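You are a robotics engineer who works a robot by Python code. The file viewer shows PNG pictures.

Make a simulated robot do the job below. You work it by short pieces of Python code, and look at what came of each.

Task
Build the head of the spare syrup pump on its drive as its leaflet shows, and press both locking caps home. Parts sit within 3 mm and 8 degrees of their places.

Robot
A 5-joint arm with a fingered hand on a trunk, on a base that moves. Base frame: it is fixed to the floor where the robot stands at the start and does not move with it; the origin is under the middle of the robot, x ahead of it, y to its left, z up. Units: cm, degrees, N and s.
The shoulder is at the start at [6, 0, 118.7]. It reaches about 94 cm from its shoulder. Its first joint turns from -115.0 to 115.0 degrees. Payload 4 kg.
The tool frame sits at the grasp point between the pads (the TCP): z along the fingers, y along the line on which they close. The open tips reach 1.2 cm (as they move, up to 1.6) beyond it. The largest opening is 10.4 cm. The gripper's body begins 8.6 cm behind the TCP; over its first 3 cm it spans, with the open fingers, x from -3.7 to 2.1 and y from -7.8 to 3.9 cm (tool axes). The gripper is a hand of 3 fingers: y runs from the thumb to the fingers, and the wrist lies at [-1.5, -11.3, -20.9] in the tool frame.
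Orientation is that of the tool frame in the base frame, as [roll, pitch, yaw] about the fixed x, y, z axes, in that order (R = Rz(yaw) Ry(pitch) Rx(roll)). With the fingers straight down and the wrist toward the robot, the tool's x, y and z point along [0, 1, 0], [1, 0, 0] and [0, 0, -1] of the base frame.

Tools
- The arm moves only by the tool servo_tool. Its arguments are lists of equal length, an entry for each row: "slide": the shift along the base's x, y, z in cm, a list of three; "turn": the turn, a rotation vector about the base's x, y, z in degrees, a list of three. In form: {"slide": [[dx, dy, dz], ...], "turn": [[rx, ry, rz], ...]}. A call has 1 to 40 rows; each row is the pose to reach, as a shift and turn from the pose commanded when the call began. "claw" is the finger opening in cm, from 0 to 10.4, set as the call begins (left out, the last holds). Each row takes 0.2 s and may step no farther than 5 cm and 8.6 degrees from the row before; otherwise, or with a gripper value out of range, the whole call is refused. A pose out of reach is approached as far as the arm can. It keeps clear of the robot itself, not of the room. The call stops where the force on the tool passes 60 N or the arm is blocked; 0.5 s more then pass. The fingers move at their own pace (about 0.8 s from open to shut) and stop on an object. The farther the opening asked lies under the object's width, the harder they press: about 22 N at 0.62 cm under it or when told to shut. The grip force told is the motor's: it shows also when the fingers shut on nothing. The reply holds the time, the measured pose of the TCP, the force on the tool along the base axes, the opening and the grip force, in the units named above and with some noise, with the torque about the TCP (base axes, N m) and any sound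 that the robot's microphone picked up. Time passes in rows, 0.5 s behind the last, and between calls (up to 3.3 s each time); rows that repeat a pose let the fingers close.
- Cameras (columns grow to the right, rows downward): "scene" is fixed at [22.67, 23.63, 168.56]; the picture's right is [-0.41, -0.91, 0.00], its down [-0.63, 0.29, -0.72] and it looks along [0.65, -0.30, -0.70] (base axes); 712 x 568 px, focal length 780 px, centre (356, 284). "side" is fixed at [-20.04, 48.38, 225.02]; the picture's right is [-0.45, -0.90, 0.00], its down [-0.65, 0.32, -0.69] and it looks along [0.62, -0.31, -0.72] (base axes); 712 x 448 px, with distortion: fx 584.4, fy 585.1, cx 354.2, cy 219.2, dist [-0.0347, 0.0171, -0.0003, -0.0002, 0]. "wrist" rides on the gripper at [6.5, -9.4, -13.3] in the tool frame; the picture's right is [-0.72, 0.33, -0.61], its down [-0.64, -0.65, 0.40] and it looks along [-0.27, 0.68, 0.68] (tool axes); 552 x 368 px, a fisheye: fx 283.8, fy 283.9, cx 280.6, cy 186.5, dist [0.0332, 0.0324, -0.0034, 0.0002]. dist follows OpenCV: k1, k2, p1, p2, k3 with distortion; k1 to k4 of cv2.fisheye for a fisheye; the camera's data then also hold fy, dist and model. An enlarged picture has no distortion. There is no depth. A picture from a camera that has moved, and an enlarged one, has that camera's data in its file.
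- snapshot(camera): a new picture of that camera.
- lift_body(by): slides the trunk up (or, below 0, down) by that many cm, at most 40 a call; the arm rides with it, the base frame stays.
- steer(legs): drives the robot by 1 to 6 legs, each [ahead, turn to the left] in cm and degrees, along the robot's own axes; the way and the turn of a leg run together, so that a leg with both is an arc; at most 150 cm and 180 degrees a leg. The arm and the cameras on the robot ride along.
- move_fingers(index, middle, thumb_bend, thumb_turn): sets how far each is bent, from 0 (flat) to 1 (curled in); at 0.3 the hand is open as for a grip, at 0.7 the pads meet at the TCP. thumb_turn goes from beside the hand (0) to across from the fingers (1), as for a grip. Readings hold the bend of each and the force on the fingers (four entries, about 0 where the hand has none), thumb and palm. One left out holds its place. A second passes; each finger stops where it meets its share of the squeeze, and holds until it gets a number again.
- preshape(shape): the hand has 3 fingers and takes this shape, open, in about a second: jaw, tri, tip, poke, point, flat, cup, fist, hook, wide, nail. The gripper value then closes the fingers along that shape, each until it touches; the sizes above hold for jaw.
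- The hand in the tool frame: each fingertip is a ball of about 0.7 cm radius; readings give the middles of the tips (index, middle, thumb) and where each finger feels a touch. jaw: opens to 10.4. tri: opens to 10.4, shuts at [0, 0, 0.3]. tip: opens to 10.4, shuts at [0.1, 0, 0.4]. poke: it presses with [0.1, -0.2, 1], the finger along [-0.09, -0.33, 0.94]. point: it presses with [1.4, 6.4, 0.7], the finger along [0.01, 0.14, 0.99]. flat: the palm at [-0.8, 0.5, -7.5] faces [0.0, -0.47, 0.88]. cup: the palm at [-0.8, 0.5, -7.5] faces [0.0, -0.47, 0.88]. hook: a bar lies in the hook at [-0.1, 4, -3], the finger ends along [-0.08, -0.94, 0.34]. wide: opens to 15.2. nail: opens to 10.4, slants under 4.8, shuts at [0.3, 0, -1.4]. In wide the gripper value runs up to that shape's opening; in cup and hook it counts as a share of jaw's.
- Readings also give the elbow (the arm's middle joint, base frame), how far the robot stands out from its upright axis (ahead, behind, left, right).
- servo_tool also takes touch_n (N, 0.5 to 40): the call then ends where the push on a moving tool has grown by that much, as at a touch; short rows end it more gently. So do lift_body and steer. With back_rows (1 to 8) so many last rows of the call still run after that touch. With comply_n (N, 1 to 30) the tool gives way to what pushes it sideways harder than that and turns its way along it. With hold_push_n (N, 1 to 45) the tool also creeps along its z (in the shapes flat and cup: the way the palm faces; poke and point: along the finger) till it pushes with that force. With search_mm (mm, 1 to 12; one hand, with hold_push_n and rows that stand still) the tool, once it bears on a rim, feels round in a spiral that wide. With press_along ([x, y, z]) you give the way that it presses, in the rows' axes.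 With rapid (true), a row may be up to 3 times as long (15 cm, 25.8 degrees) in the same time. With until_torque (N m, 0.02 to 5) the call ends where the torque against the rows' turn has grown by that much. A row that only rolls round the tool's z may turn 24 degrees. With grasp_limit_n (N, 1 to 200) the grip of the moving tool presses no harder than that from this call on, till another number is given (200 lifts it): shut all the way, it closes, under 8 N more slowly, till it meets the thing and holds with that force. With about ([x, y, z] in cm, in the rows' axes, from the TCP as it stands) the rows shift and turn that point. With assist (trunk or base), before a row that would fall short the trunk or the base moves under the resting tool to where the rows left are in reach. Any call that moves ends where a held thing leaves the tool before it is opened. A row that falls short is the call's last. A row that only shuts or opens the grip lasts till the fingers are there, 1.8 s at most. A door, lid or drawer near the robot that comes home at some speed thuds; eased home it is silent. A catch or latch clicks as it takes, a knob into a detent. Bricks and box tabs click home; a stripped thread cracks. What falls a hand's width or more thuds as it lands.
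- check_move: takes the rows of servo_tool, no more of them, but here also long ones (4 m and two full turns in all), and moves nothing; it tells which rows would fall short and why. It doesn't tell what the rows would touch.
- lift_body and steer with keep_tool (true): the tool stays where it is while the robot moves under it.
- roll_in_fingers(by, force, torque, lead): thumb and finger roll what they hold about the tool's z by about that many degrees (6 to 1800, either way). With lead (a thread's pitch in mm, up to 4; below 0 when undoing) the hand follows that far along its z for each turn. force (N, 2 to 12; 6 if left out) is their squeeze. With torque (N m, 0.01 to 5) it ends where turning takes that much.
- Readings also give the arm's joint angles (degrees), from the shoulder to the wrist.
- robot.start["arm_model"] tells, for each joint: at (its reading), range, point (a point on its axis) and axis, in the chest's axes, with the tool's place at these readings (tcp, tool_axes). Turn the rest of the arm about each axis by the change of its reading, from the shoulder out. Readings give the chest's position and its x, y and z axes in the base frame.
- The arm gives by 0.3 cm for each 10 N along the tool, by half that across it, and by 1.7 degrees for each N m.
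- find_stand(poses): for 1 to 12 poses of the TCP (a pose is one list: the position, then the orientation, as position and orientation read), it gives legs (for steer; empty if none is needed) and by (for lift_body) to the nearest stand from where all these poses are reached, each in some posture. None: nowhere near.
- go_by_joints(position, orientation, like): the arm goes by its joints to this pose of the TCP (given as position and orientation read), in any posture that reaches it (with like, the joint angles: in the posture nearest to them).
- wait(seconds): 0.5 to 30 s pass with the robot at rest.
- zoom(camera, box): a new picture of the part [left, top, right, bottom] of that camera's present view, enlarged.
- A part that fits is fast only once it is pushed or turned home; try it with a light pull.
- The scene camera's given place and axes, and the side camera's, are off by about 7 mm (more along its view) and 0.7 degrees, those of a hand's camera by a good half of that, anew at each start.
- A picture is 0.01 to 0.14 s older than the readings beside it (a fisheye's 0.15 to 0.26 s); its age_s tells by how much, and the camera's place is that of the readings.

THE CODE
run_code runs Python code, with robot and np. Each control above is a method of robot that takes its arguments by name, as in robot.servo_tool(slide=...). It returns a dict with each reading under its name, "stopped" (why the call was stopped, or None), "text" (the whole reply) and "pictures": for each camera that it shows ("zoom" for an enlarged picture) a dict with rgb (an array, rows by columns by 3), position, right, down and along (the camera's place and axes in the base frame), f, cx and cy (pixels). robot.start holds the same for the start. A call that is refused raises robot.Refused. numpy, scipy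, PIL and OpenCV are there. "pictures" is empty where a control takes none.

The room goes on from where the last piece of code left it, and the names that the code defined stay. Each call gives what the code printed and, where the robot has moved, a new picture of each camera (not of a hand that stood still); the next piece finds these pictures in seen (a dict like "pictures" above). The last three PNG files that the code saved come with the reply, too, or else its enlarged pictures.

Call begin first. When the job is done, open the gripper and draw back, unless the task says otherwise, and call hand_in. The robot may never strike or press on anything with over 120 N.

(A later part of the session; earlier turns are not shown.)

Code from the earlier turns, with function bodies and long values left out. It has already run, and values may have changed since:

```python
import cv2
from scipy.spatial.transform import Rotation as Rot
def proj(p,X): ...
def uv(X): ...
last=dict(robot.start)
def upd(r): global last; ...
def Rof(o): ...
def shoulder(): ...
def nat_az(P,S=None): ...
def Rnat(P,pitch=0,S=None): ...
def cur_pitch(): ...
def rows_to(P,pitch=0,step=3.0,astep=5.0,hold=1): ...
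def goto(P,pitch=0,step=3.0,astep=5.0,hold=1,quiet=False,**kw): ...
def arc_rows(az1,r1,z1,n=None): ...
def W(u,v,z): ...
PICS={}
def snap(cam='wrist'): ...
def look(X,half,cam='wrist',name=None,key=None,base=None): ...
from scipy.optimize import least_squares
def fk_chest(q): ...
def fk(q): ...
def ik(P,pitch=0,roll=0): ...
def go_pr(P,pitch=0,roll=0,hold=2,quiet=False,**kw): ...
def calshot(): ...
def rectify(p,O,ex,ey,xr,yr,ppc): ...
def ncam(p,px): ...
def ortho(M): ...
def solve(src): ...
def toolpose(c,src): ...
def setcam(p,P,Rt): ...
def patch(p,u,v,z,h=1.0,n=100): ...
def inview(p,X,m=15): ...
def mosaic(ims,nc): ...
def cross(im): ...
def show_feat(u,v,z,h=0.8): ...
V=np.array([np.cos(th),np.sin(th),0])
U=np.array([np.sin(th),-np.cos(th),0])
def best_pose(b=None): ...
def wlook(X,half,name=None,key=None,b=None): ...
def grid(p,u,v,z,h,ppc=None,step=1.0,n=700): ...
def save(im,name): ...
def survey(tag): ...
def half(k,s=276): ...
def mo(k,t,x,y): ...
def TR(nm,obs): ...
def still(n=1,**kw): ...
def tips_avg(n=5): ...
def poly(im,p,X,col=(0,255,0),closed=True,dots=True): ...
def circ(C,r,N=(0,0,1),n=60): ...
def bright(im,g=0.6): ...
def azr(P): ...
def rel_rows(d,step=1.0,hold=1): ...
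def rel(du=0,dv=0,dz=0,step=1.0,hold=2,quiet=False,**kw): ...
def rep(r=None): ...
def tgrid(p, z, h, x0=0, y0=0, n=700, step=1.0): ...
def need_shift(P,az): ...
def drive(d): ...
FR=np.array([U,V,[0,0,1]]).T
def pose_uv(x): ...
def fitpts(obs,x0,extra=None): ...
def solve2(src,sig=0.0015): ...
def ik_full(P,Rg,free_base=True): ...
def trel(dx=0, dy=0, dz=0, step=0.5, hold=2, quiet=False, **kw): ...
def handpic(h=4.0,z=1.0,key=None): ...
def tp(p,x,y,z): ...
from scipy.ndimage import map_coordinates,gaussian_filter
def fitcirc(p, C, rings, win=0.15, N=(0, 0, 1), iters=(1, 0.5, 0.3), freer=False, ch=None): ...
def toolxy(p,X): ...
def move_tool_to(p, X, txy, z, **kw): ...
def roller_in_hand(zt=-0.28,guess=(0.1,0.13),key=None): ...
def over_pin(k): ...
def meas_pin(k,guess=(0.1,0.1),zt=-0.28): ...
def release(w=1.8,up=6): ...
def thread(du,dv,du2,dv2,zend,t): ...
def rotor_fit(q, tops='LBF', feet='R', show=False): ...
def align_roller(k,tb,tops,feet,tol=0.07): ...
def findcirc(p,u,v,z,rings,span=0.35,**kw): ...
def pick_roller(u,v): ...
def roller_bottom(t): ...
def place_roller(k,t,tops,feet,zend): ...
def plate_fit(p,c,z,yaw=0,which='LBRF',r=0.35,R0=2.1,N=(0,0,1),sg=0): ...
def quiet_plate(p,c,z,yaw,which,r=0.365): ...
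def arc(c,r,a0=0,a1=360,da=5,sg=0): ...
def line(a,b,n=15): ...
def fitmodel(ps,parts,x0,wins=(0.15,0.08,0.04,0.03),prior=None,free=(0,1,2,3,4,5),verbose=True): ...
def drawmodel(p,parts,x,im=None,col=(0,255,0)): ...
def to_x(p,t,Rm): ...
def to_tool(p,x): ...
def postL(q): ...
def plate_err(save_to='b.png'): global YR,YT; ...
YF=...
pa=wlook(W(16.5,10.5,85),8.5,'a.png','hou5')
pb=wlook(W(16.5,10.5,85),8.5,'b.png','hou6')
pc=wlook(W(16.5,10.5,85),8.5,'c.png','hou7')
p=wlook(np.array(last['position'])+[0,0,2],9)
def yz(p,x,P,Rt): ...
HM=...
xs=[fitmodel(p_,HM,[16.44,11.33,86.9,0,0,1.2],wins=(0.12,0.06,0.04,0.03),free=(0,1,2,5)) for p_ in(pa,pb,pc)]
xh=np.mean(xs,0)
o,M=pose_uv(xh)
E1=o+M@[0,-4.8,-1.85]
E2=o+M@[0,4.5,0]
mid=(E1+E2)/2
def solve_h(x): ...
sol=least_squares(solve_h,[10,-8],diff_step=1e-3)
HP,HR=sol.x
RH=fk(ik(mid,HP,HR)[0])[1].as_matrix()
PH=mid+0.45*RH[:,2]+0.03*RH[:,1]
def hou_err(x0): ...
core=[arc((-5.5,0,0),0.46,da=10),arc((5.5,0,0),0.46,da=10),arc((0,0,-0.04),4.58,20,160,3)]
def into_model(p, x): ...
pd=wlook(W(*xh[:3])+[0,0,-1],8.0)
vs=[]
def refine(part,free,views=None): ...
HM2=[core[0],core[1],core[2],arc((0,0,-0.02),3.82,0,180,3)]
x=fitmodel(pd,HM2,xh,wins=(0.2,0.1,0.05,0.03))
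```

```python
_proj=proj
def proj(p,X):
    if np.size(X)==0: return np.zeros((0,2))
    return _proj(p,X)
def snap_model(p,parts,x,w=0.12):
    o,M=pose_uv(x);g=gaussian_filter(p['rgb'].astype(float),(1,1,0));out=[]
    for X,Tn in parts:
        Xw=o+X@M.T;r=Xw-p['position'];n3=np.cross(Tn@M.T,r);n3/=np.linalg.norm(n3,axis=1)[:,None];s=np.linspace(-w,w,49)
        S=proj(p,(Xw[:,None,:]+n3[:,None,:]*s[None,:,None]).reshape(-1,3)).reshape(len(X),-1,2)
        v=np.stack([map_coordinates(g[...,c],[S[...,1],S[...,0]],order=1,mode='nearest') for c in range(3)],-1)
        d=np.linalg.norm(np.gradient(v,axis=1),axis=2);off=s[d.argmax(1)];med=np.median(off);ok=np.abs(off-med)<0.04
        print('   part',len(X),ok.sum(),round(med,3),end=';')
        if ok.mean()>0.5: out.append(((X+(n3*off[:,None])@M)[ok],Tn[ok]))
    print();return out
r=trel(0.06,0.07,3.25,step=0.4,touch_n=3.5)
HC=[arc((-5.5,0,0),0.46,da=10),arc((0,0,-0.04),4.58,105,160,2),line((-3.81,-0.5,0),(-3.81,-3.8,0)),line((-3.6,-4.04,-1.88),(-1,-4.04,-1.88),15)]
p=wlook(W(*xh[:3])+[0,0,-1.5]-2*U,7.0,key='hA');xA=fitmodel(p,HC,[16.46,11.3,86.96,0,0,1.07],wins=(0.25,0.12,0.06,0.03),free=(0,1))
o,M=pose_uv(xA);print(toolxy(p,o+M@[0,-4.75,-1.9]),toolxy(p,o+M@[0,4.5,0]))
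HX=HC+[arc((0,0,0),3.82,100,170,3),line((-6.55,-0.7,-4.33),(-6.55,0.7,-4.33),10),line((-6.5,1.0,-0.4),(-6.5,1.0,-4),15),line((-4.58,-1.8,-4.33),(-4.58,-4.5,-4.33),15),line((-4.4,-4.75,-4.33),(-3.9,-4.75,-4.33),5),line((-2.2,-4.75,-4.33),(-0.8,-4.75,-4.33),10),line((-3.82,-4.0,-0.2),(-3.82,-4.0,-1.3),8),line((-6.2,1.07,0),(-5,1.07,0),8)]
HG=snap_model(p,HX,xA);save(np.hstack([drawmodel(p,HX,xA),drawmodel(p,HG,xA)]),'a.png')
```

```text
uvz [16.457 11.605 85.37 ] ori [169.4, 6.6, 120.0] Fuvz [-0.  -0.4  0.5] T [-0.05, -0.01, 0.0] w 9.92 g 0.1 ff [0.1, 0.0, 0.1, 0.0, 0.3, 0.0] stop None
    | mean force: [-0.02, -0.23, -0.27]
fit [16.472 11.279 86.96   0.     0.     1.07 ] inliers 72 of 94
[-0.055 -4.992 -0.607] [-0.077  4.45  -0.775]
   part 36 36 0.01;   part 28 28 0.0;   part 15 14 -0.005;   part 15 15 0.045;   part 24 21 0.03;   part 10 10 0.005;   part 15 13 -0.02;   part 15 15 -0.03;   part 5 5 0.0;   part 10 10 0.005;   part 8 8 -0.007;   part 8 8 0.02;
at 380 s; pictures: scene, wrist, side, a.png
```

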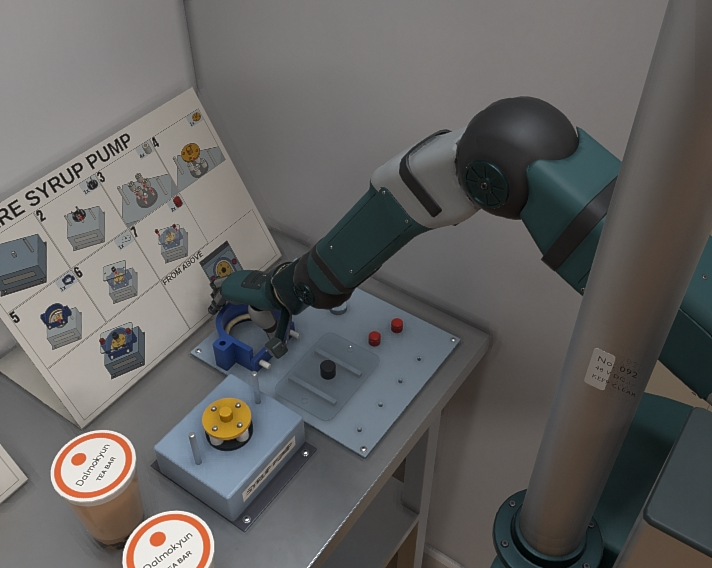

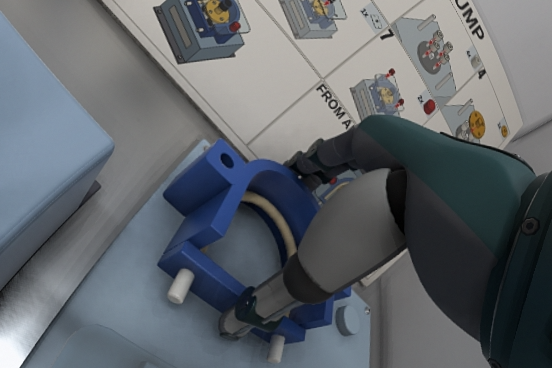

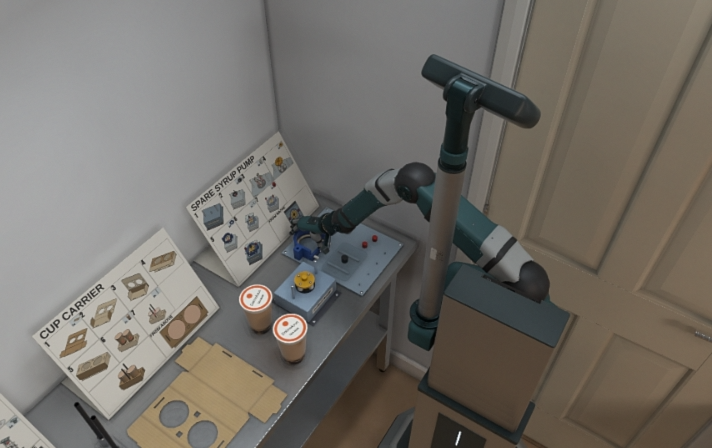

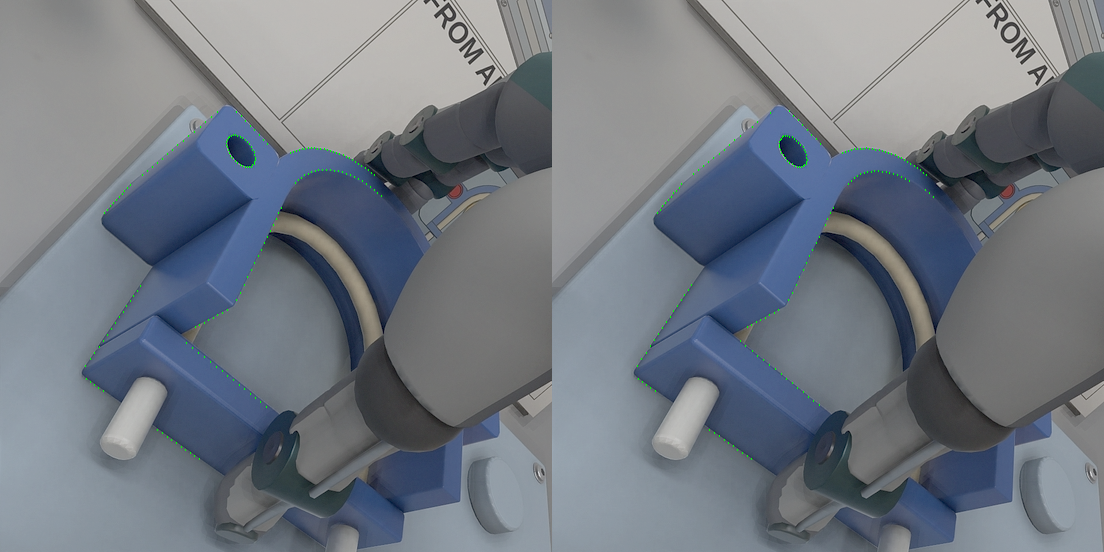

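```python
trel(-0.06,-0.26,-0.2,hold=3)
def hou_pic():
    P,Rt=best_pose();return wlook(P+Rt@np.array([0.8,-2.0,1.5]),7.6)
p=hou_pic();xA=fitmodel(p,HG,[16.46,11.3,86.96,0,0,1.07],wins=(0.25,0.12,0.06,0.03),free=(0,1));fitmodel(p,HG,xA,wins=(0.06,0.03))
o,M=pose_uv(xA);print(toolxy(p,o+M@[0,-4.75,-1.9]),toolxy(p,o+M@[0,4.5,0]))
HX2=[line((4.55,-4.72,-2.1),(4.55,-4.72,-4.1),10),line((4.55,-4.0,-0.2),(4.55,-4.0,-1.5),10),line((6.5,-1.0,-0.2),(6.5,-1.0,-2.0),10),line((4.58,-3.8,0),(4.58,-2.2,0),10)]
HG=HG+snap_model(p,HX2,xA);i0=drawmodel(p,HG,xA);HT,HRm=to_tool(p,xA)
w0=np.array(upd(robot.wait(seconds=1))['contact_force'])
r=still(6,claw=0,grasp_limit_n=9);rep();print(r['fingertips'])
def hou_track(wins=(0.3,0.15,0.06,0.03)):
    global HT,HRm
    p=hou_pic();x=fitmodel(p,HG,to_x(p,HT,HRm),wins=wins);HT,HRm=to_tool(p,x);print('   in tool',HT);return p,x
p,x=hou_track()
rel(0,0,0.5,step=0.2);p,x=hou_track()
for i in range(2):
    upd(robot.wait(seconds=3));rep();p,x=hou_track()
save(np.hstack([i0,drawmodel(p,HG,x)]),'a.png')
```

```text
uvz [16.63  11.147 85.66 ] ori [169.3, 6.9, 119.9] Fuvz [0.1 0.3 0.3] T [-0.02, 0.0, -0.01] w 9.92 g 0.0 ff [0.0, 0.1, 0.1, 0.0, 0.0, 0.0] stop None
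    | mean force: [0.12, -0.01, 0.51]
fit [16.507 11.321 86.96   0.     0.     1.07 ] inliers 128 of 183
fit [16.485 11.217 87.046  0.009 -0.139  1.061] inliers 172 of 183
[ 0.027 -4.624 -0.289] [ 0.006  4.818 -0.451]
   part 10 8 0.055;   part 10 10 0.01;   part 10 8 -0.015;   part 10 8 0.013;
uvz [16.63  11.147 85.65 ] ori [169.4, 6.7, 120.0] Fuvz [ 0.2 -0.   0.2] T [-0.01, 0.05, -0.03] w 9.03 g 8.8 ff [6.1, 3.6, 0.0, 0.0, 9.3, 0.0] stop None
    | mean force: [0.17, 0.21, 0.23]
    | touch: [[0.84, 4.75, -0.74], [-0.87, 4.68, 0.31], [-0.03, -4.68, 0.43]]
[[0.93, 5.38, 0.4], [-0.9, 5.2, 0.38], [0.0, -5.28, 0.35]]
fit [16.508 11.361 87.003  0.487  0.146  1.878] inliers 169 of 217
   in tool [-0.102  0.412 -1.304]
uvz [16.495 11.133 86.12 ] ori [169.4, 6.8, 119.9] Fuvz [-0.6  0.9 -1.3] T [0.03, -0.02, -0.01] w 8.77 g 8.8 ff [5.6, 3.8, 0.0, 0.0, 9.4, 0.0] stop None
    | mean force: [-0.33, -0.05, -1.08]
    | touch: [[0.95, 4.92, -0.65], [-0.76, 4.74, 0.25], [0.11, -4.67, 0.42]]
fit [16.454 11.315 87.404  0.836 -0.564  1.711] inliers 180 of 217
   in tool [-0.071  0.41  -1.306]
uvz [16.495 11.133 86.12 ] ori [169.4, 6.8, 119.9] Fuvz [ 0.3 -0.2 -0.9] T [0.0, 0.02, -0.04] w 8.94 g 9.1 ff [5.5, 3.5, 0.0, 0.1, 8.8, 0.1] stop None
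    | mean force: [0.03, -0.04, -1.49]
    | touch: [[0.78, 4.9, -0.69], [-0.76, 4.69, 0.22], [-0.04, -4.69, 0.36]]
fit [16.465 11.333 87.415  0.851 -0.362  1.506] inliers 176 of 217
   in tool [-0.084  0.433 -1.311]
uvz [16.495 11.133 86.12 ] ori [169.4, 6.8, 119.9] Fuvz [ 0.  -0.4 -1.4] T [-0.04, -0.04, -0.02] w 9.03 g 9.8 ff [5.5, 3.5, 0.1, 0.0, 9.2, 0.1] stop None
    | mean force: [0.06, 0.08, -1.37]
    | touch: [[0.9, 4.84, -0.63], [-0.89, 4.68, 0.32], [0.04, -4.65, 0.48]]
fit [16.464 11.328 87.377  0.644 -1.047  1.167] inliers 169 of 217
   in tool [-0.079  0.421 -1.275]
at 391 s; pictures: scene, wrist, side, a.png
```

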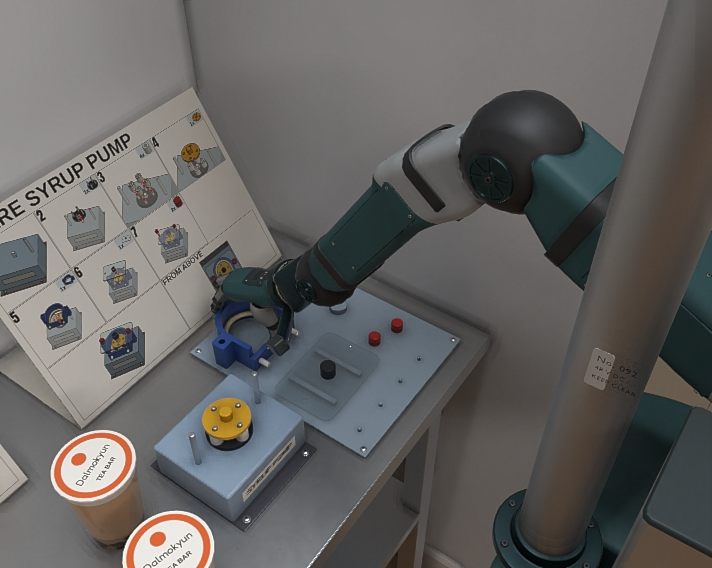

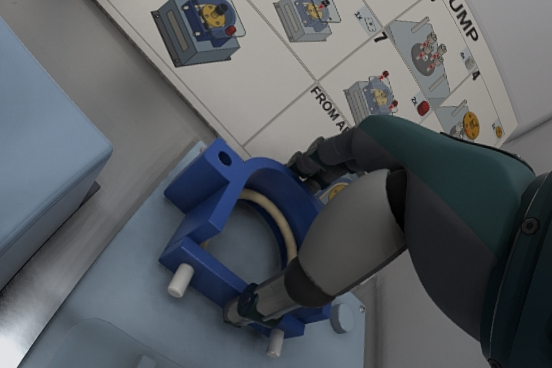

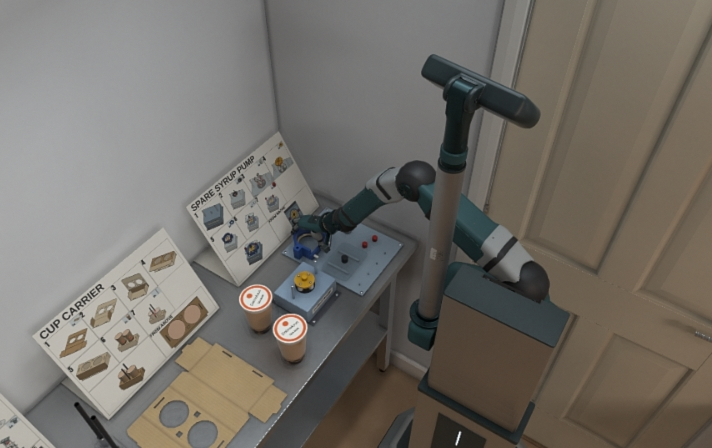

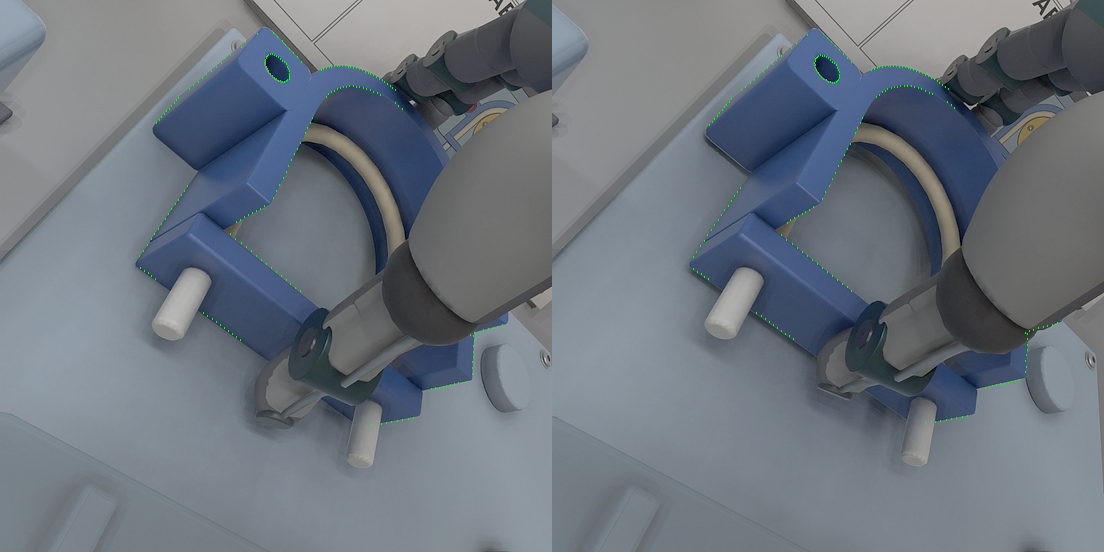

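```python
HG=HG[:-4]+snap_model(PICS['hA'],HX2,np.array([16.472,11.279,86.96,0,0,1.07]))
p,x=hou_track()
def tool_for(o,M,T_,R_): # tool pose that puts the held part at (o,M)
    Rt=M@R_.T;return o-Rt@T_,Rot.from_matrix(Rt)
go_pr(np.array(last['position'])+[0,0,3],HP,HR,hold=0,step=1,quiet=True);go_pr(W(17,8,99.5),HP,HR,hold=1,step=2,quiet=True);rep();p,x=hou_track()
Pt,Rt_=tool_for(W(0,0,95),FR,HT,HRm);q,d,pi,ro,e=ik_full(Pt,Rt_);print(d,pi,ro)
drive(d);p,x=hou_track()
Pt,Rt_=tool_for(W(0,0,95),FR,HT,HRm);print(ik_full(Pt,Rt_)[1:]);print(ik_full(Pt,Rt_,False)[1:]);save(drawmodel(p,HG,x),'a.png')
```

```text
part 10 8 -0.027;   part 10 10 -0.06;   part 10 9 -0.077;   part 10 10 0.075;
fit [16.443 11.253 87.448  0.204 -1.281  0.961] inliers 193 of 220
   in tool [-0.067  0.361 -1.36 ]
uvz [17.15   7.956 99.65 ] ori [169.5, 6.4, 119.0] Fuvz [ 1.   0.7 -1.5] T [0.02, 0.03, -0.01] w 9.0 g 8.4 ff [5.5, 3.6, 0.0, 0.1, 9.0, 0.1] stop None
    | touch: [[0.89, 4.78, -0.59], [-0.86, 4.71, 0.23], [-0.04, -4.69, 0.31]]
fit [ 16.939   8.084 100.973   0.237  -1.159   0.309] inliers 188 of 220
   in tool [-0.043  0.366 -1.349]
-15.09472130280728 10.535652911794763 -7.13934187804543
uvz [ 1.993  7.611 99.69 ] ori [169.5, 6.4, 119.0] Fuvz [-0.2 -0.6 -2.1] T [0.0, 0.0, -0.02] w 8.98 g 8.9 ff [5.0, 4.0, 0.0, 0.0, 8.8, 0.1] stop None
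    | touch: [[0.79, 4.92, -0.73], [-0.72, 4.6, 0.31], [-0.03, -4.71, 0.37]]
base [25.25, -4.84, -59.2] shoulder [ -5.214 -57.423 118.7  ]
fit [  1.779   7.851 101.019   0.352  -1.17    0.201] inliers 194 of 220
   in tool [-0.054  0.394 -1.345]
(np.float64(0.1754976271941757), np.float64(10.433005446773386), np.float64(-7.102070807211565), array([-0.,  0.,  0.]))
(np.float64(0.0), np.float64(10.432853655682386), np.float64(-7.219979485755733), array([-0.079, -0.035, -0.086]))
at 397 s; pictures: scene, wrist, side, a.png
```

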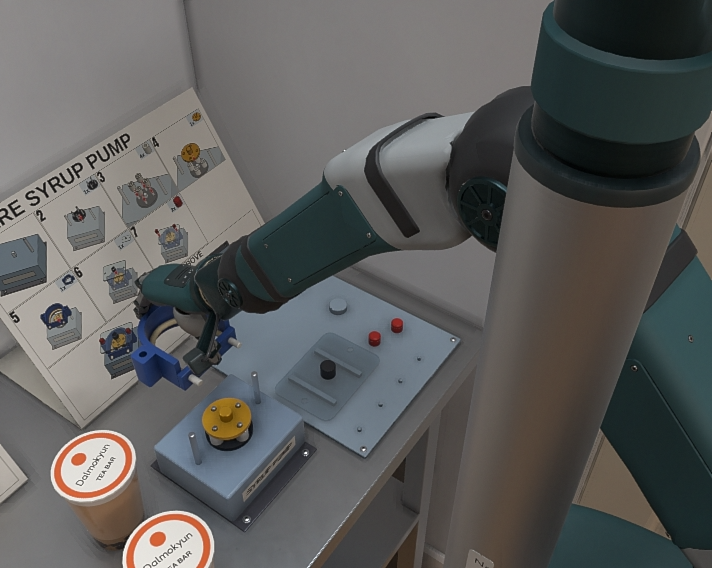

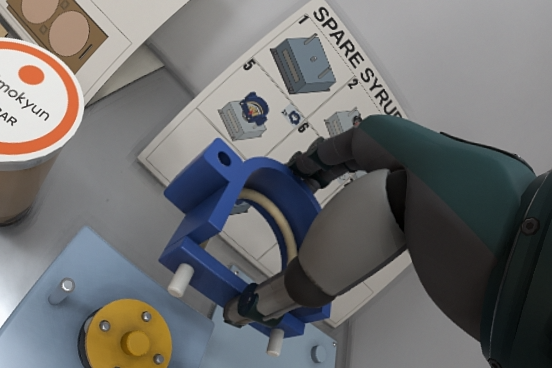

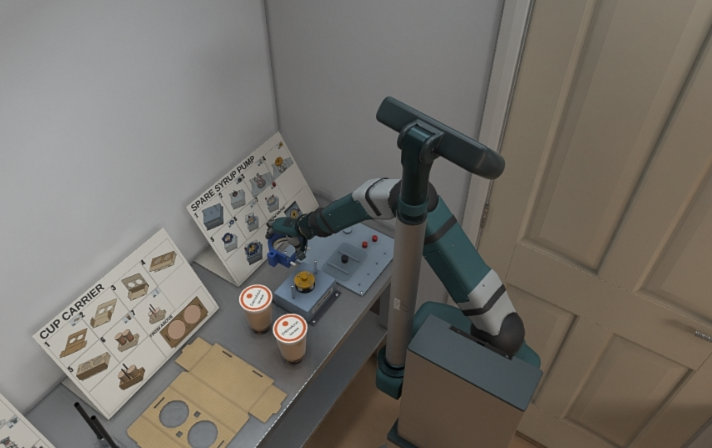

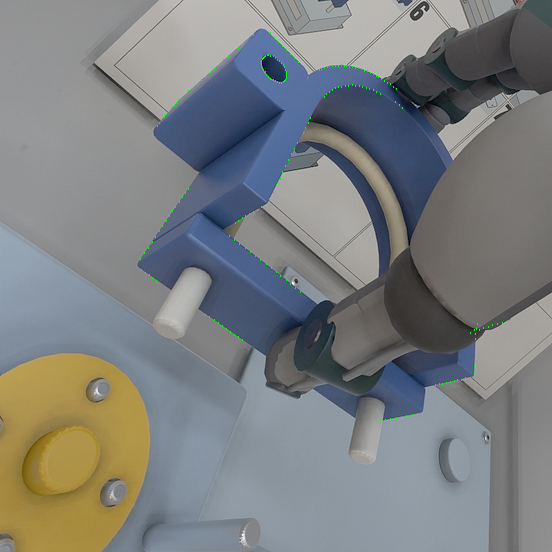

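```python
go_pr(W(1.5,4,100.5),10.4,-7.2,hold=3,quiet=True)
b=snap();qa=wlook(W(-5.48,0,91),4,b=b);qb=wlook(W(0,0,91),4,b=b);qc=wlook(W(5.47,0,91),4,b=b)
PT=lambda u:[arc((u,0,93.62),0.39,-40,200,8)]
xl=fitmodel(qa,PT(-5.48),[0]*6,free=(0,1));xr=fitmodel(qc,PT(5.47),[0]*6,free=(0,1))
xy=fitmodel(qb,YF,[0,0,90.8,0,0,0],free=(0,1,5));xy2=fitmodel(qb,YF,[0,0,90.8,0,0,0],free=(0,1,2,5))
FOOT=[arc((-5.48,0,87.95),0.39,190,350,8),line((-5.87,0,88.3),(-5.87,0,91.5),15),line((-5.09,-0.05,88.3),(-5.09,-0.05,91.5),15)]
xf=fitmodel(qa,FOOT,[0]*6,free=(0,1))
save(np.hstack([drawmodel(qa,FOOT,xf,drawmodel(qa,PT(-5.48),xl)),drawmodel(qb,YF,xy),drawmodel(qc,PT(5.47),xr)]),'a.png')
```

```text
fit [-0.026  0.091  0.     0.     0.     0.   ] inliers 26 of 30
fit [0.085 0.079 0.    0.    0.    0.   ] inliers 27 of 30
fit [-0.011  0.057 90.8    0.     0.    -0.11 ] inliers 151 of 237
fit [-0.046  0.024 90.927  0.     0.    -0.069] inliers 214 of 237
fit [-0.039  0.047  0.     0.     0.     0.   ] inliers 40 of 50
at 398 s; pictures: scene, wrist, side, a.png
```

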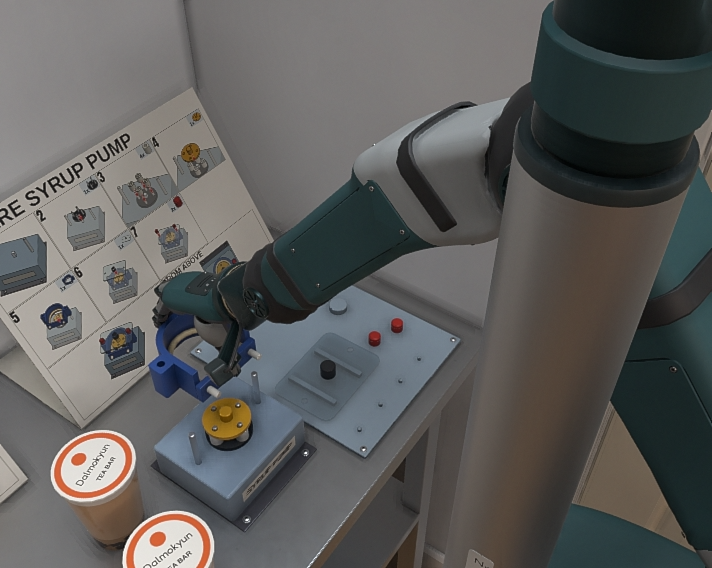

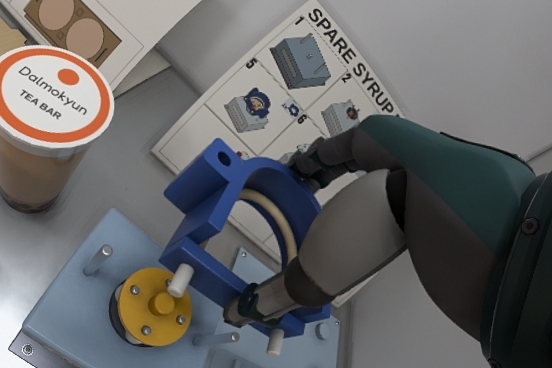

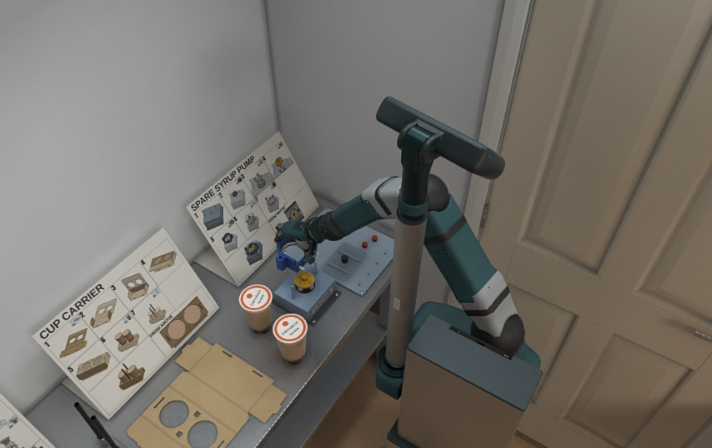

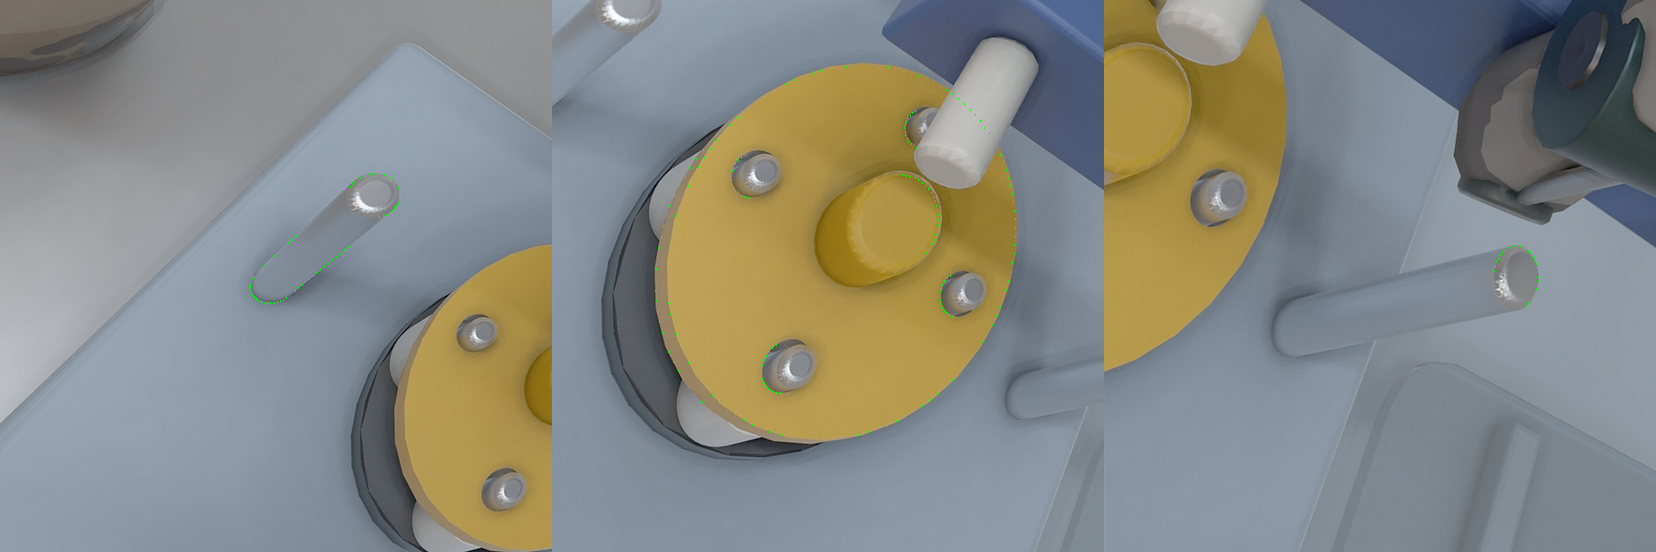

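```python
def shift(parts,d): return [(X+np.array(d),Tn) for X,Tn in parts]
# drive reference, origin midway between the posts
DM=[arc((-5.5,0,87.95),0.39,190,350,8),line((-5.89,0,88.3),(-5.89,0,91.0),12),line((-5.11,-0.05,88.3),(-5.11,-0.05,91.0),12)]+shift([arc((0,0,0),2.94,170,300,3),arc((0,0,-0.48),2.94,190,290,3),arc((0,-2.1,0),0.365,150,300,10),arc((-2.1,0,0),0.365,150,300,10)],(-0.03,-0.015,90.8))
q=wlook(W(-2,-0.5,89.5),5.5);xd=np.array([-0.015,0.04,0.12,0,0,0]);DM=snap_model(q,DM,xd,w=0.08)
def move_pose(P,Rg,step=0.5,hold=3,**kw):
    q,d,pi,ro,e=ik_full(P,Rg,False);P0=best_pose()[0];Pf=fk(last['joint angles'])[0]
    return go_fine(P-P0,pi,ro,step,hold,**kw)
def go_fine(dP,pi=None,ro=None,step=0.5,hold=3,quiet=True,**kw):
    q0=np.array(last['joint angles'],float);Pf,Rf=fk(q0);p0=143.04-q0[1]-q0[3]-q0[5];r0=q0[6]
    pi=p0 if pi is None else pi;ro=r0 if ro is None else ro
    n=int(max(1,np.ceil(np.linalg.norm(dP)/step),np.ceil(abs(pi-p0)/2),np.ceil(abs(ro-r0)/2)));sl=[];tu=[]
    for i in range(1,n+1):
        s=i/n;qq,e=ik(Pf+dP*s,p0+(pi-p0)*s,r0+(ro-r0)*s);sl.append((dP*s).tolist());tu.append((fk(qq)[1]*Rf.inv()).as_rotvec(degrees=True).tolist())
    r=upd(robot.servo_tool(slide=sl+[sl[-1]]*hold,turn=tu+[tu[-1]]*hold,**kw))
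    if not quiet: rep(r)
    return r
def hou_err(name='a.png'):
    p,x=hou_track((0.2,0.1,0.05,0.03));q=wlook(W(-2,-0.5,89.5),5.5);xd=fitmodel(q,DM,[0]*6,wins=(0.25,0.12,0.06,0.03),free=(0,1,2))
    o,M=pose_uv(x);hl=uv(o+M@[-5.5,0,-4.33])-xd[:3];hr=uv(o+M@[5.5,0,-4.33])-xd[:3]
    print('  hole bottoms rel posts L',hl-[-5.5,0,93.75],'R',hr-[5.5,0,93.75],'tilt',x[3:5])
    save(np.hstack([drawmodel(p,HG,x),drawmodel(q,DM,xd)]),name);return -(hl+hr)[:2]/2,(hl[2]+hr[2])/2-93.75,x
Pt,Rt_=tool_for(W(0,0,100),FR,HT,HRm);move_pose(Pt,Rt_,step=1.5,hold=0);Pt,Rt_=tool_for(W(0,0,98.65),FR,HT,HRm);move_pose(Pt,Rt_)
e,hz,x=hou_err();look(W(0,0,94),8,cam='scene',name='b.png')
```

```text
part 20 16 -0.022;   part 12 10 0.02;   part 12 11 0.002;   part 44 35 0.0;   part 34 32 -0.003;   part 15 15 0.0;   part 15 15 0.003;
fit [-0.007  0.056 98.563 -0.453 -1.269 -0.682] inliers 178 of 220
   in tool [-0.033  0.387 -1.376]
fit [ 0.054  0.42  -0.55   0.     0.     0.   ] inliers 49 of 134
  hole bottoms rel posts L [ 0.037 -0.334  0.912] R [ 0.033 -0.464  1.156] tilt [-0.453 -1.269]
at 401 s; pictures: scene, wrist, side, a.png, b.png
```

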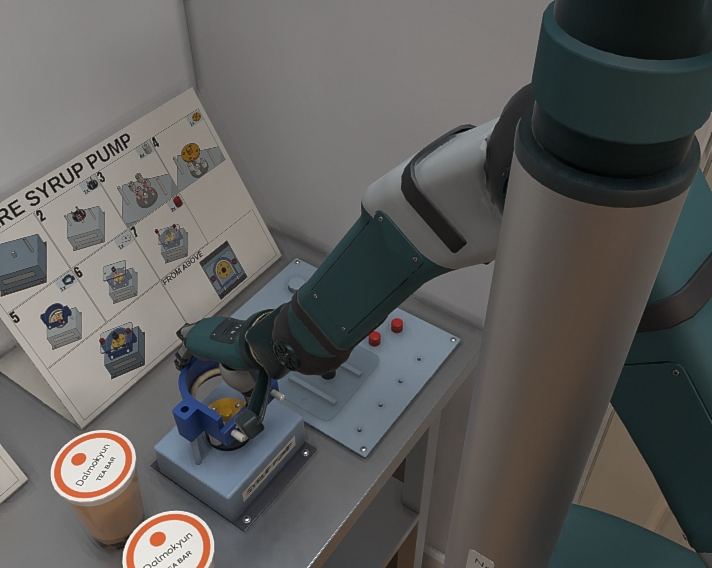

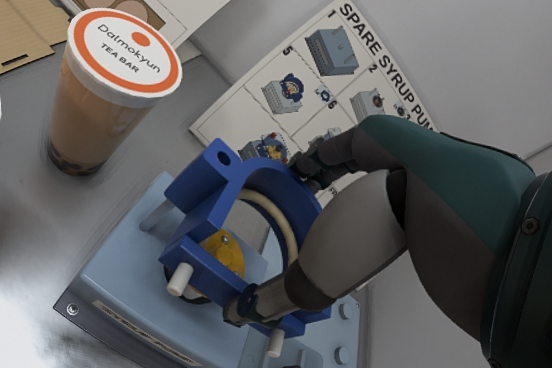

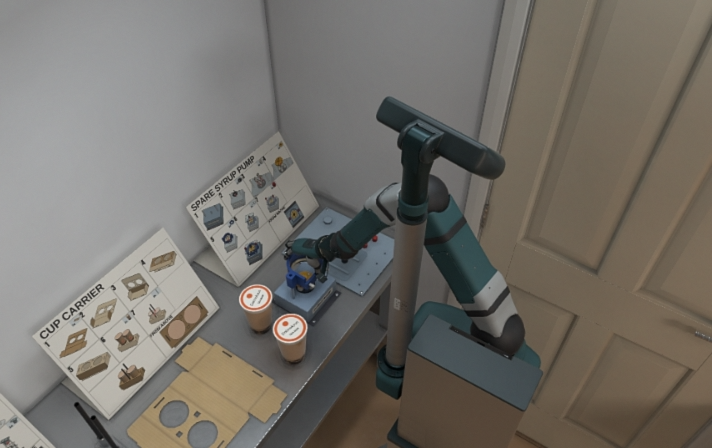

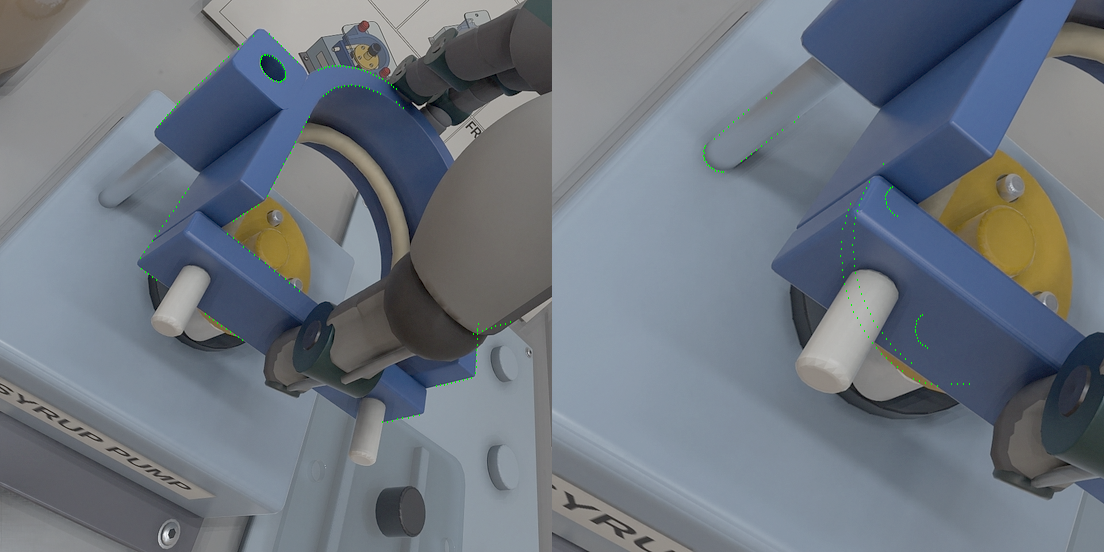

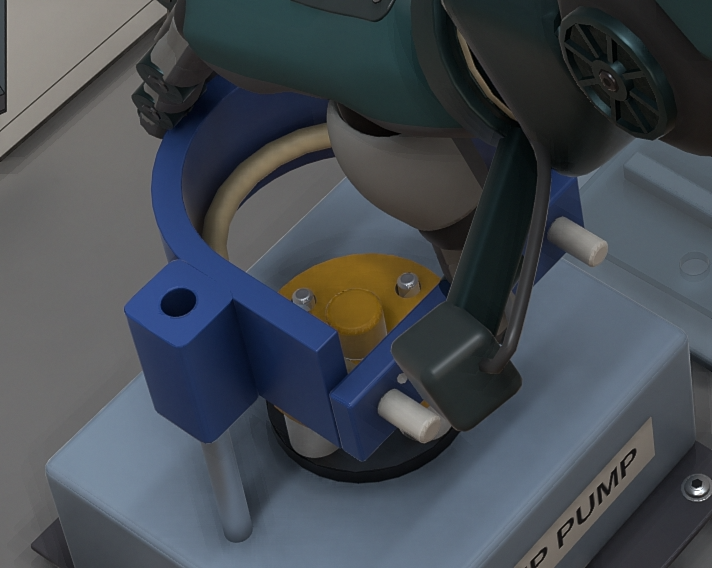

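```python
DM=DM[:3]+shift([arc((0,0,0),2.94,5,95,3),arc((0,0,1.22),0.75,-10,120,8),arc((0,2.1,0),0.365,170,330,10)],(-0.03,-0.015,90.8))
def hou_err(name='a.png'):
    p,x=hou_track((0.2,0.1,0.05,0.03));q=wlook(W(-2,0.5,89.8),5.2);xd=fitmodel(q,DM,[0,0,0.05,0,0,0],wins=(0.2,0.12,0.06,0.03),free=(0,1,2),prior=([0,0,0.05,0,0,0],[.2,.2,.05,1,1,1]))
    o,M=pose_uv(x);hl=uv(o+M@[-5.5,0,-4.33])-xd[:3];hr=uv(o+M@[5.5,0,-4.33])-xd[:3]
    print('  hole bottoms rel posts L',hl-[-5.5,0,93.75],'R',hr-[5.5,0,93.75],'tilt',x[3:5])
    save(np.hstack([drawmodel(p,HG,x),drawmodel(q,DM,xd)]),name);return -(hl+hr)[:2]/2,(hl[2]+hr[2])/2-93.75,x
e,hz,x=hou_err()
Pt,Rt_=tool_for(W(0,0,98.4),FR,HT,HRm);print(ik_full(Pt,Rt_)[1:]);print(ik_full(Pt,Rt_,False)[1:],last['joint angles'])
```

```text
fit [-0.006  0.059 98.559 -0.52  -1.262 -0.686] inliers 176 of 220
   in tool [-0.033  0.39  -1.372]
fit [-0.014  0.061  0.083  0.     0.     0.   ] inliers 89 of 100
  hole bottoms rel posts L [0.104 0.024 0.275] R [ 0.101 -0.107  0.518] tilt [-0.52  -1.262]
(np.float64(1.9639312667090776), np.float64(10.469668136974096), np.float64(-5.76111189761114), array([-0.,  0.,  0.]))
(np.float64(0.0), np.float64(10.454081804522364), np.float64(-7.084008785940004), array([-0.892, -0.393, -0.968])) [-83.1, 33.7, 0.0, 116.5, 0.0, -17.2, -7.5]
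at 401 s; pictures: a.png
```

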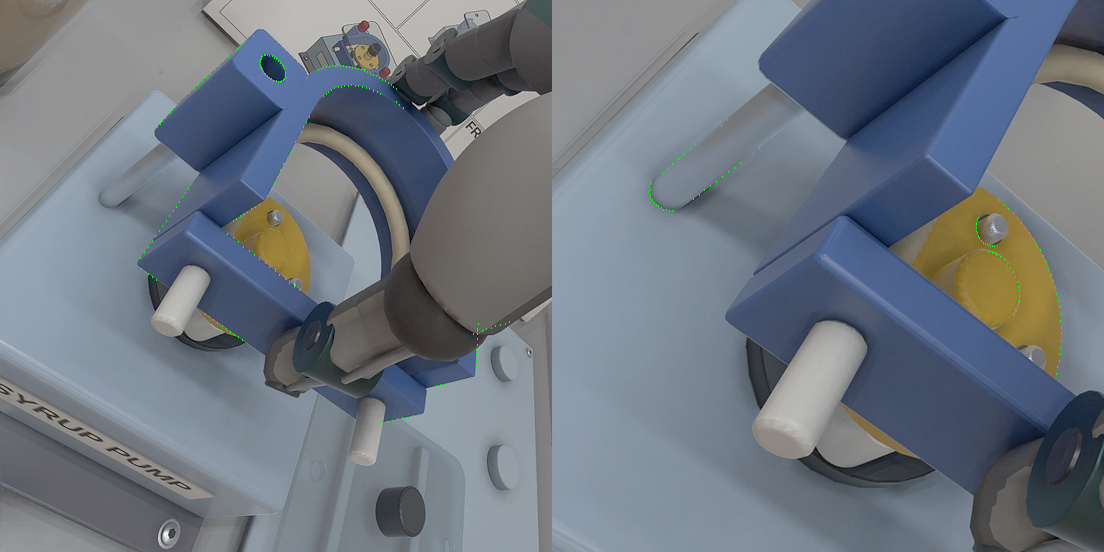

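```python
go_fine(e[0]*U+e[1]*V,10.8,-8.2);e,hz,x=hou_err()
for i in range(3):
    if np.hypot(*e)<0.07: break
    go_fine((e[0]*U+e[1]*V)*0.8);e,hz,x=hou_err()
if np.hypot(*e)<0.1:
    r=go_fine(np.array([0,0,-(hz+0.5)]),step=0.08,hold=2,touch_n=3.5,quiet=False);e,hz,x=hou_err()
look(W(0,0,94),8,cam='scene',name='b.png')
```

```text
fit [-0.025  0.046 98.523  0.604 -1.99   0.552] inliers 179 of 220
   in tool [-0.056  0.352 -1.354]
fit [0.025 0.044 0.043 0.    0.    0.   ] inliers 91 of 100
  hole bottoms rel posts L [ 0.104 -0.003  0.212] R [0.097 0.101 0.595] tilt [ 0.604 -1.99 ]
fit [-0.159 -0.08  98.596  1.028 -0.015  0.707] inliers 193 of 220
   in tool [-0.084  0.355 -1.363]
fit [ 0.026 -0.039  0.108  0.     0.     0.   ] inliers 90 of 100
  hole bottoms rel posts L [-0.183 -0.032  0.406] R [-0.184  0.104  0.41 ] tilt [ 1.028 -0.015]
fit [ 0.009 -0.052 98.568  0.993 -0.117  0.623] inliers 188 of 220
   in tool [-0.081  0.354 -1.369]
fit [0.026 0.025 0.059 0.    0.    0.   ] inliers 84 of 100
  hole bottoms rel posts L [-0.009 -0.062  0.418] R [-0.009  0.058  0.441] tilt [ 0.993 -0.117]
uvz [ 0.146 -0.161 96.22 ] ori [169.3, 6.1, 119.2] Fuvz [-1.1 -0.4 -1.3] T [-0.02, 0.02, -0.05] w 8.81 g 8.2 ff [4.3, 4.0, 0.0, 0.1, 9.1, 0.1] stop None
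    | mean force: [-0.9, 0.0, -0.86]
    | touch: [[0.75, 4.79, -0.62], [-0.82, 4.61, 0.3], [0.05, -4.72, 0.35]]
fit [-0.062 -0.113 97.632  1.048 -1.103 -0.039] inliers 189 of 220
   in tool [-0.024  0.325 -1.374]
fit [ 0.004 -0.017  0.027  0.     0.     0.   ] inliers 89 of 100
  hole bottoms rel posts L [ 0.019 -0.012 -0.579] R [ 0.016 -0.021 -0.367] tilt [ 1.048 -1.103]
at 407 s; pictures: scene, wrist, side, a.png, b.png
```

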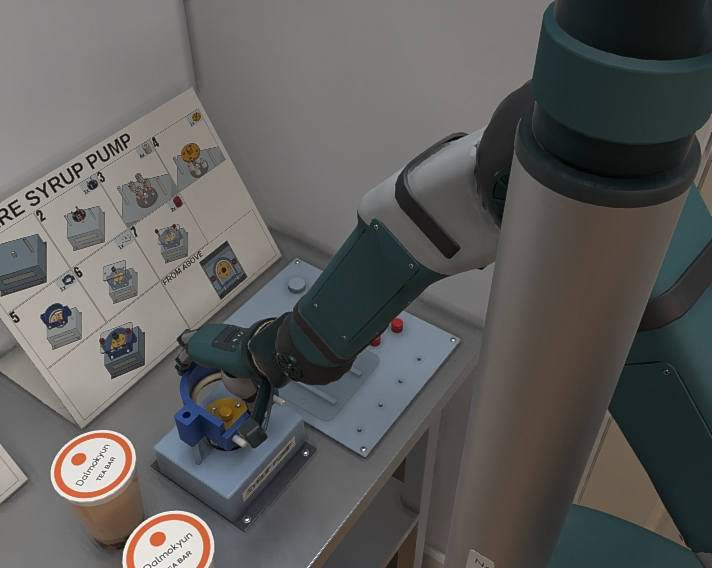

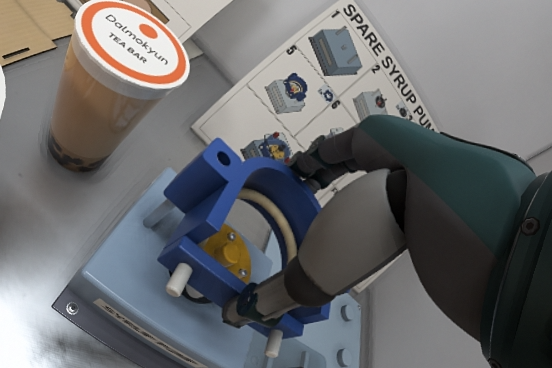

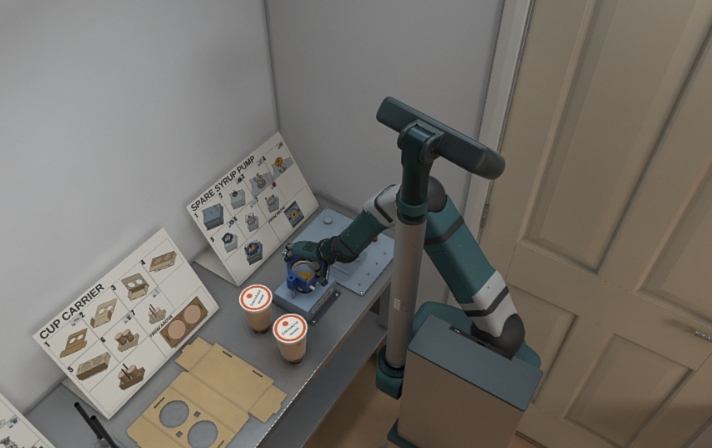

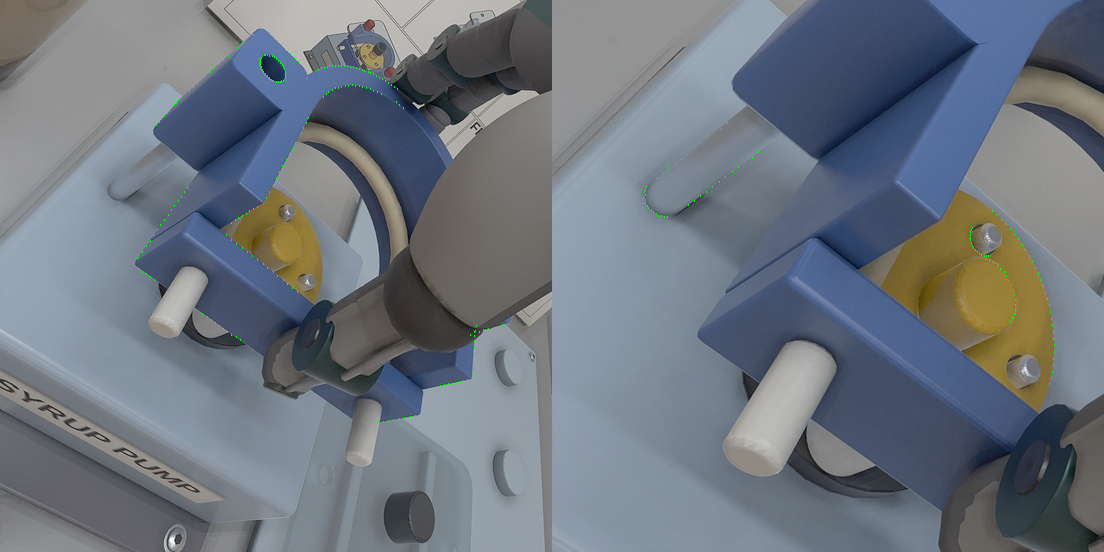

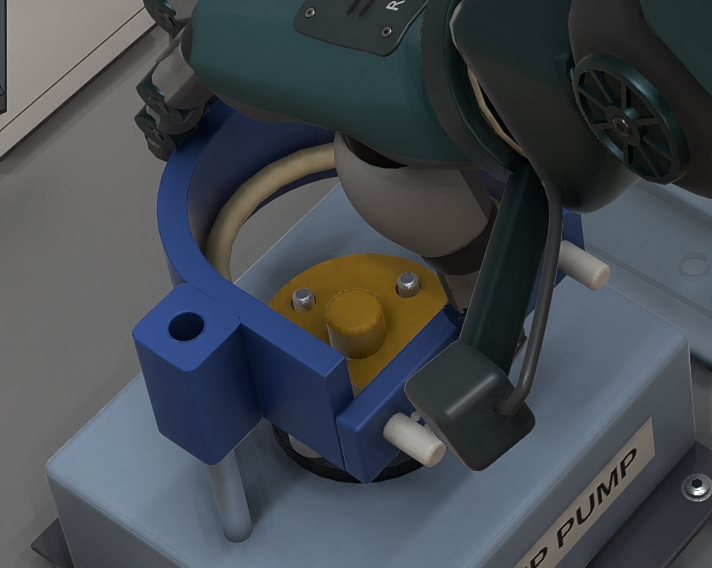

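```python
r=go_fine(np.array([0,0,-2.0])+0.03*V,9.9,None,step=0.2,hold=2,touch_n=4,quiet=False);p,x=hou_track()
if not r['stopped']:
    r=go_fine(np.array([0,0,-2.0]),step=0.2,hold=2,touch_n=4,quiet=False);p,x=hou_track()
if not r['stopped']:
    r=go_fine(np.array([0,0,-1.6]),step=0.15,hold=2,touch_n=4,quiet=False);p,x=hou_track()
save(drawmodel(p,HG,x),'a.png');look(W(0,0,91),8,cam='scene',name='b.png')
```

```text
uvz [ 0.222 -0.09  94.18 ] ori [170.2, 5.8, 119.3] Fuvz [-1.5 -2.  -0.3] T [-0.02, 0.07, -0.09] w 9.0 g 8.2 ff [3.7, 3.4, 0.0, 0.0, 8.8, 0.1] stop None
    | mean force: [-2.23, 0.74, -0.74]
    | touch: [[0.92, 4.84, -0.55], [-0.76, 4.56, 0.44], [-0.02, -4.69, 0.42]]
fit [-0.003  0.004 95.571  0.152 -1.132  0.271] inliers 190 of 220
   in tool [-0.009  0.332 -1.339]
uvz [ 0.256 -0.052 92.2  ] ori [170.7, 5.8, 119.4] Fuvz [ 0.4 -2.9 -2.2] T [-0.05, 0.09, -0.06] w 8.97 g 9.4 ff [2.4, 2.6, 0.0, 0.0, 8.0, 0.1] stop None
    | mean force: [-2.22, -1.13, -1.21]
    | touch: [[0.93, 4.79, -0.51], [-0.79, 4.57, 0.41], [-0.03, -4.67, 0.5]]
fit [-0.011  0.027 93.426  0.382 -1.094  0.011] inliers 177 of 220
   in tool [ 0.024  0.325 -1.242]
uvz [ 0.108 -0.267 91.18 ] ori [170.7, 5.8, 119.3] Fuvz [ 0.2 -2.4 -0.1] T [-0.03, 0.07, -0.04] w 8.97 g 9.3 ff [2.9, 3.3, 0.0, 0.1, 8.1, 0.1] stop stopped in row 10: the force on the tool changed by as much as was asked; the commanded pose now lies on the row's line, as far along as the tool got
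    | touch: [[0.96, 4.86, -0.68], [-0.86, 4.73, 0.44], [-0.01, -4.71, 0.42]]
    | stopped in row 10: the force on the tool changed by as much as was asked; the commanded pose now lies on the row's line, as far along as the tool got
fit [ 0.043 -0.015 92.489  0.377 -0.111 -0.079] inliers 182 of 220
   in tool [-0.013  0.327 -1.23 ]
at 415 s; pictures: scene, wrist, side, a.png, b.png
```

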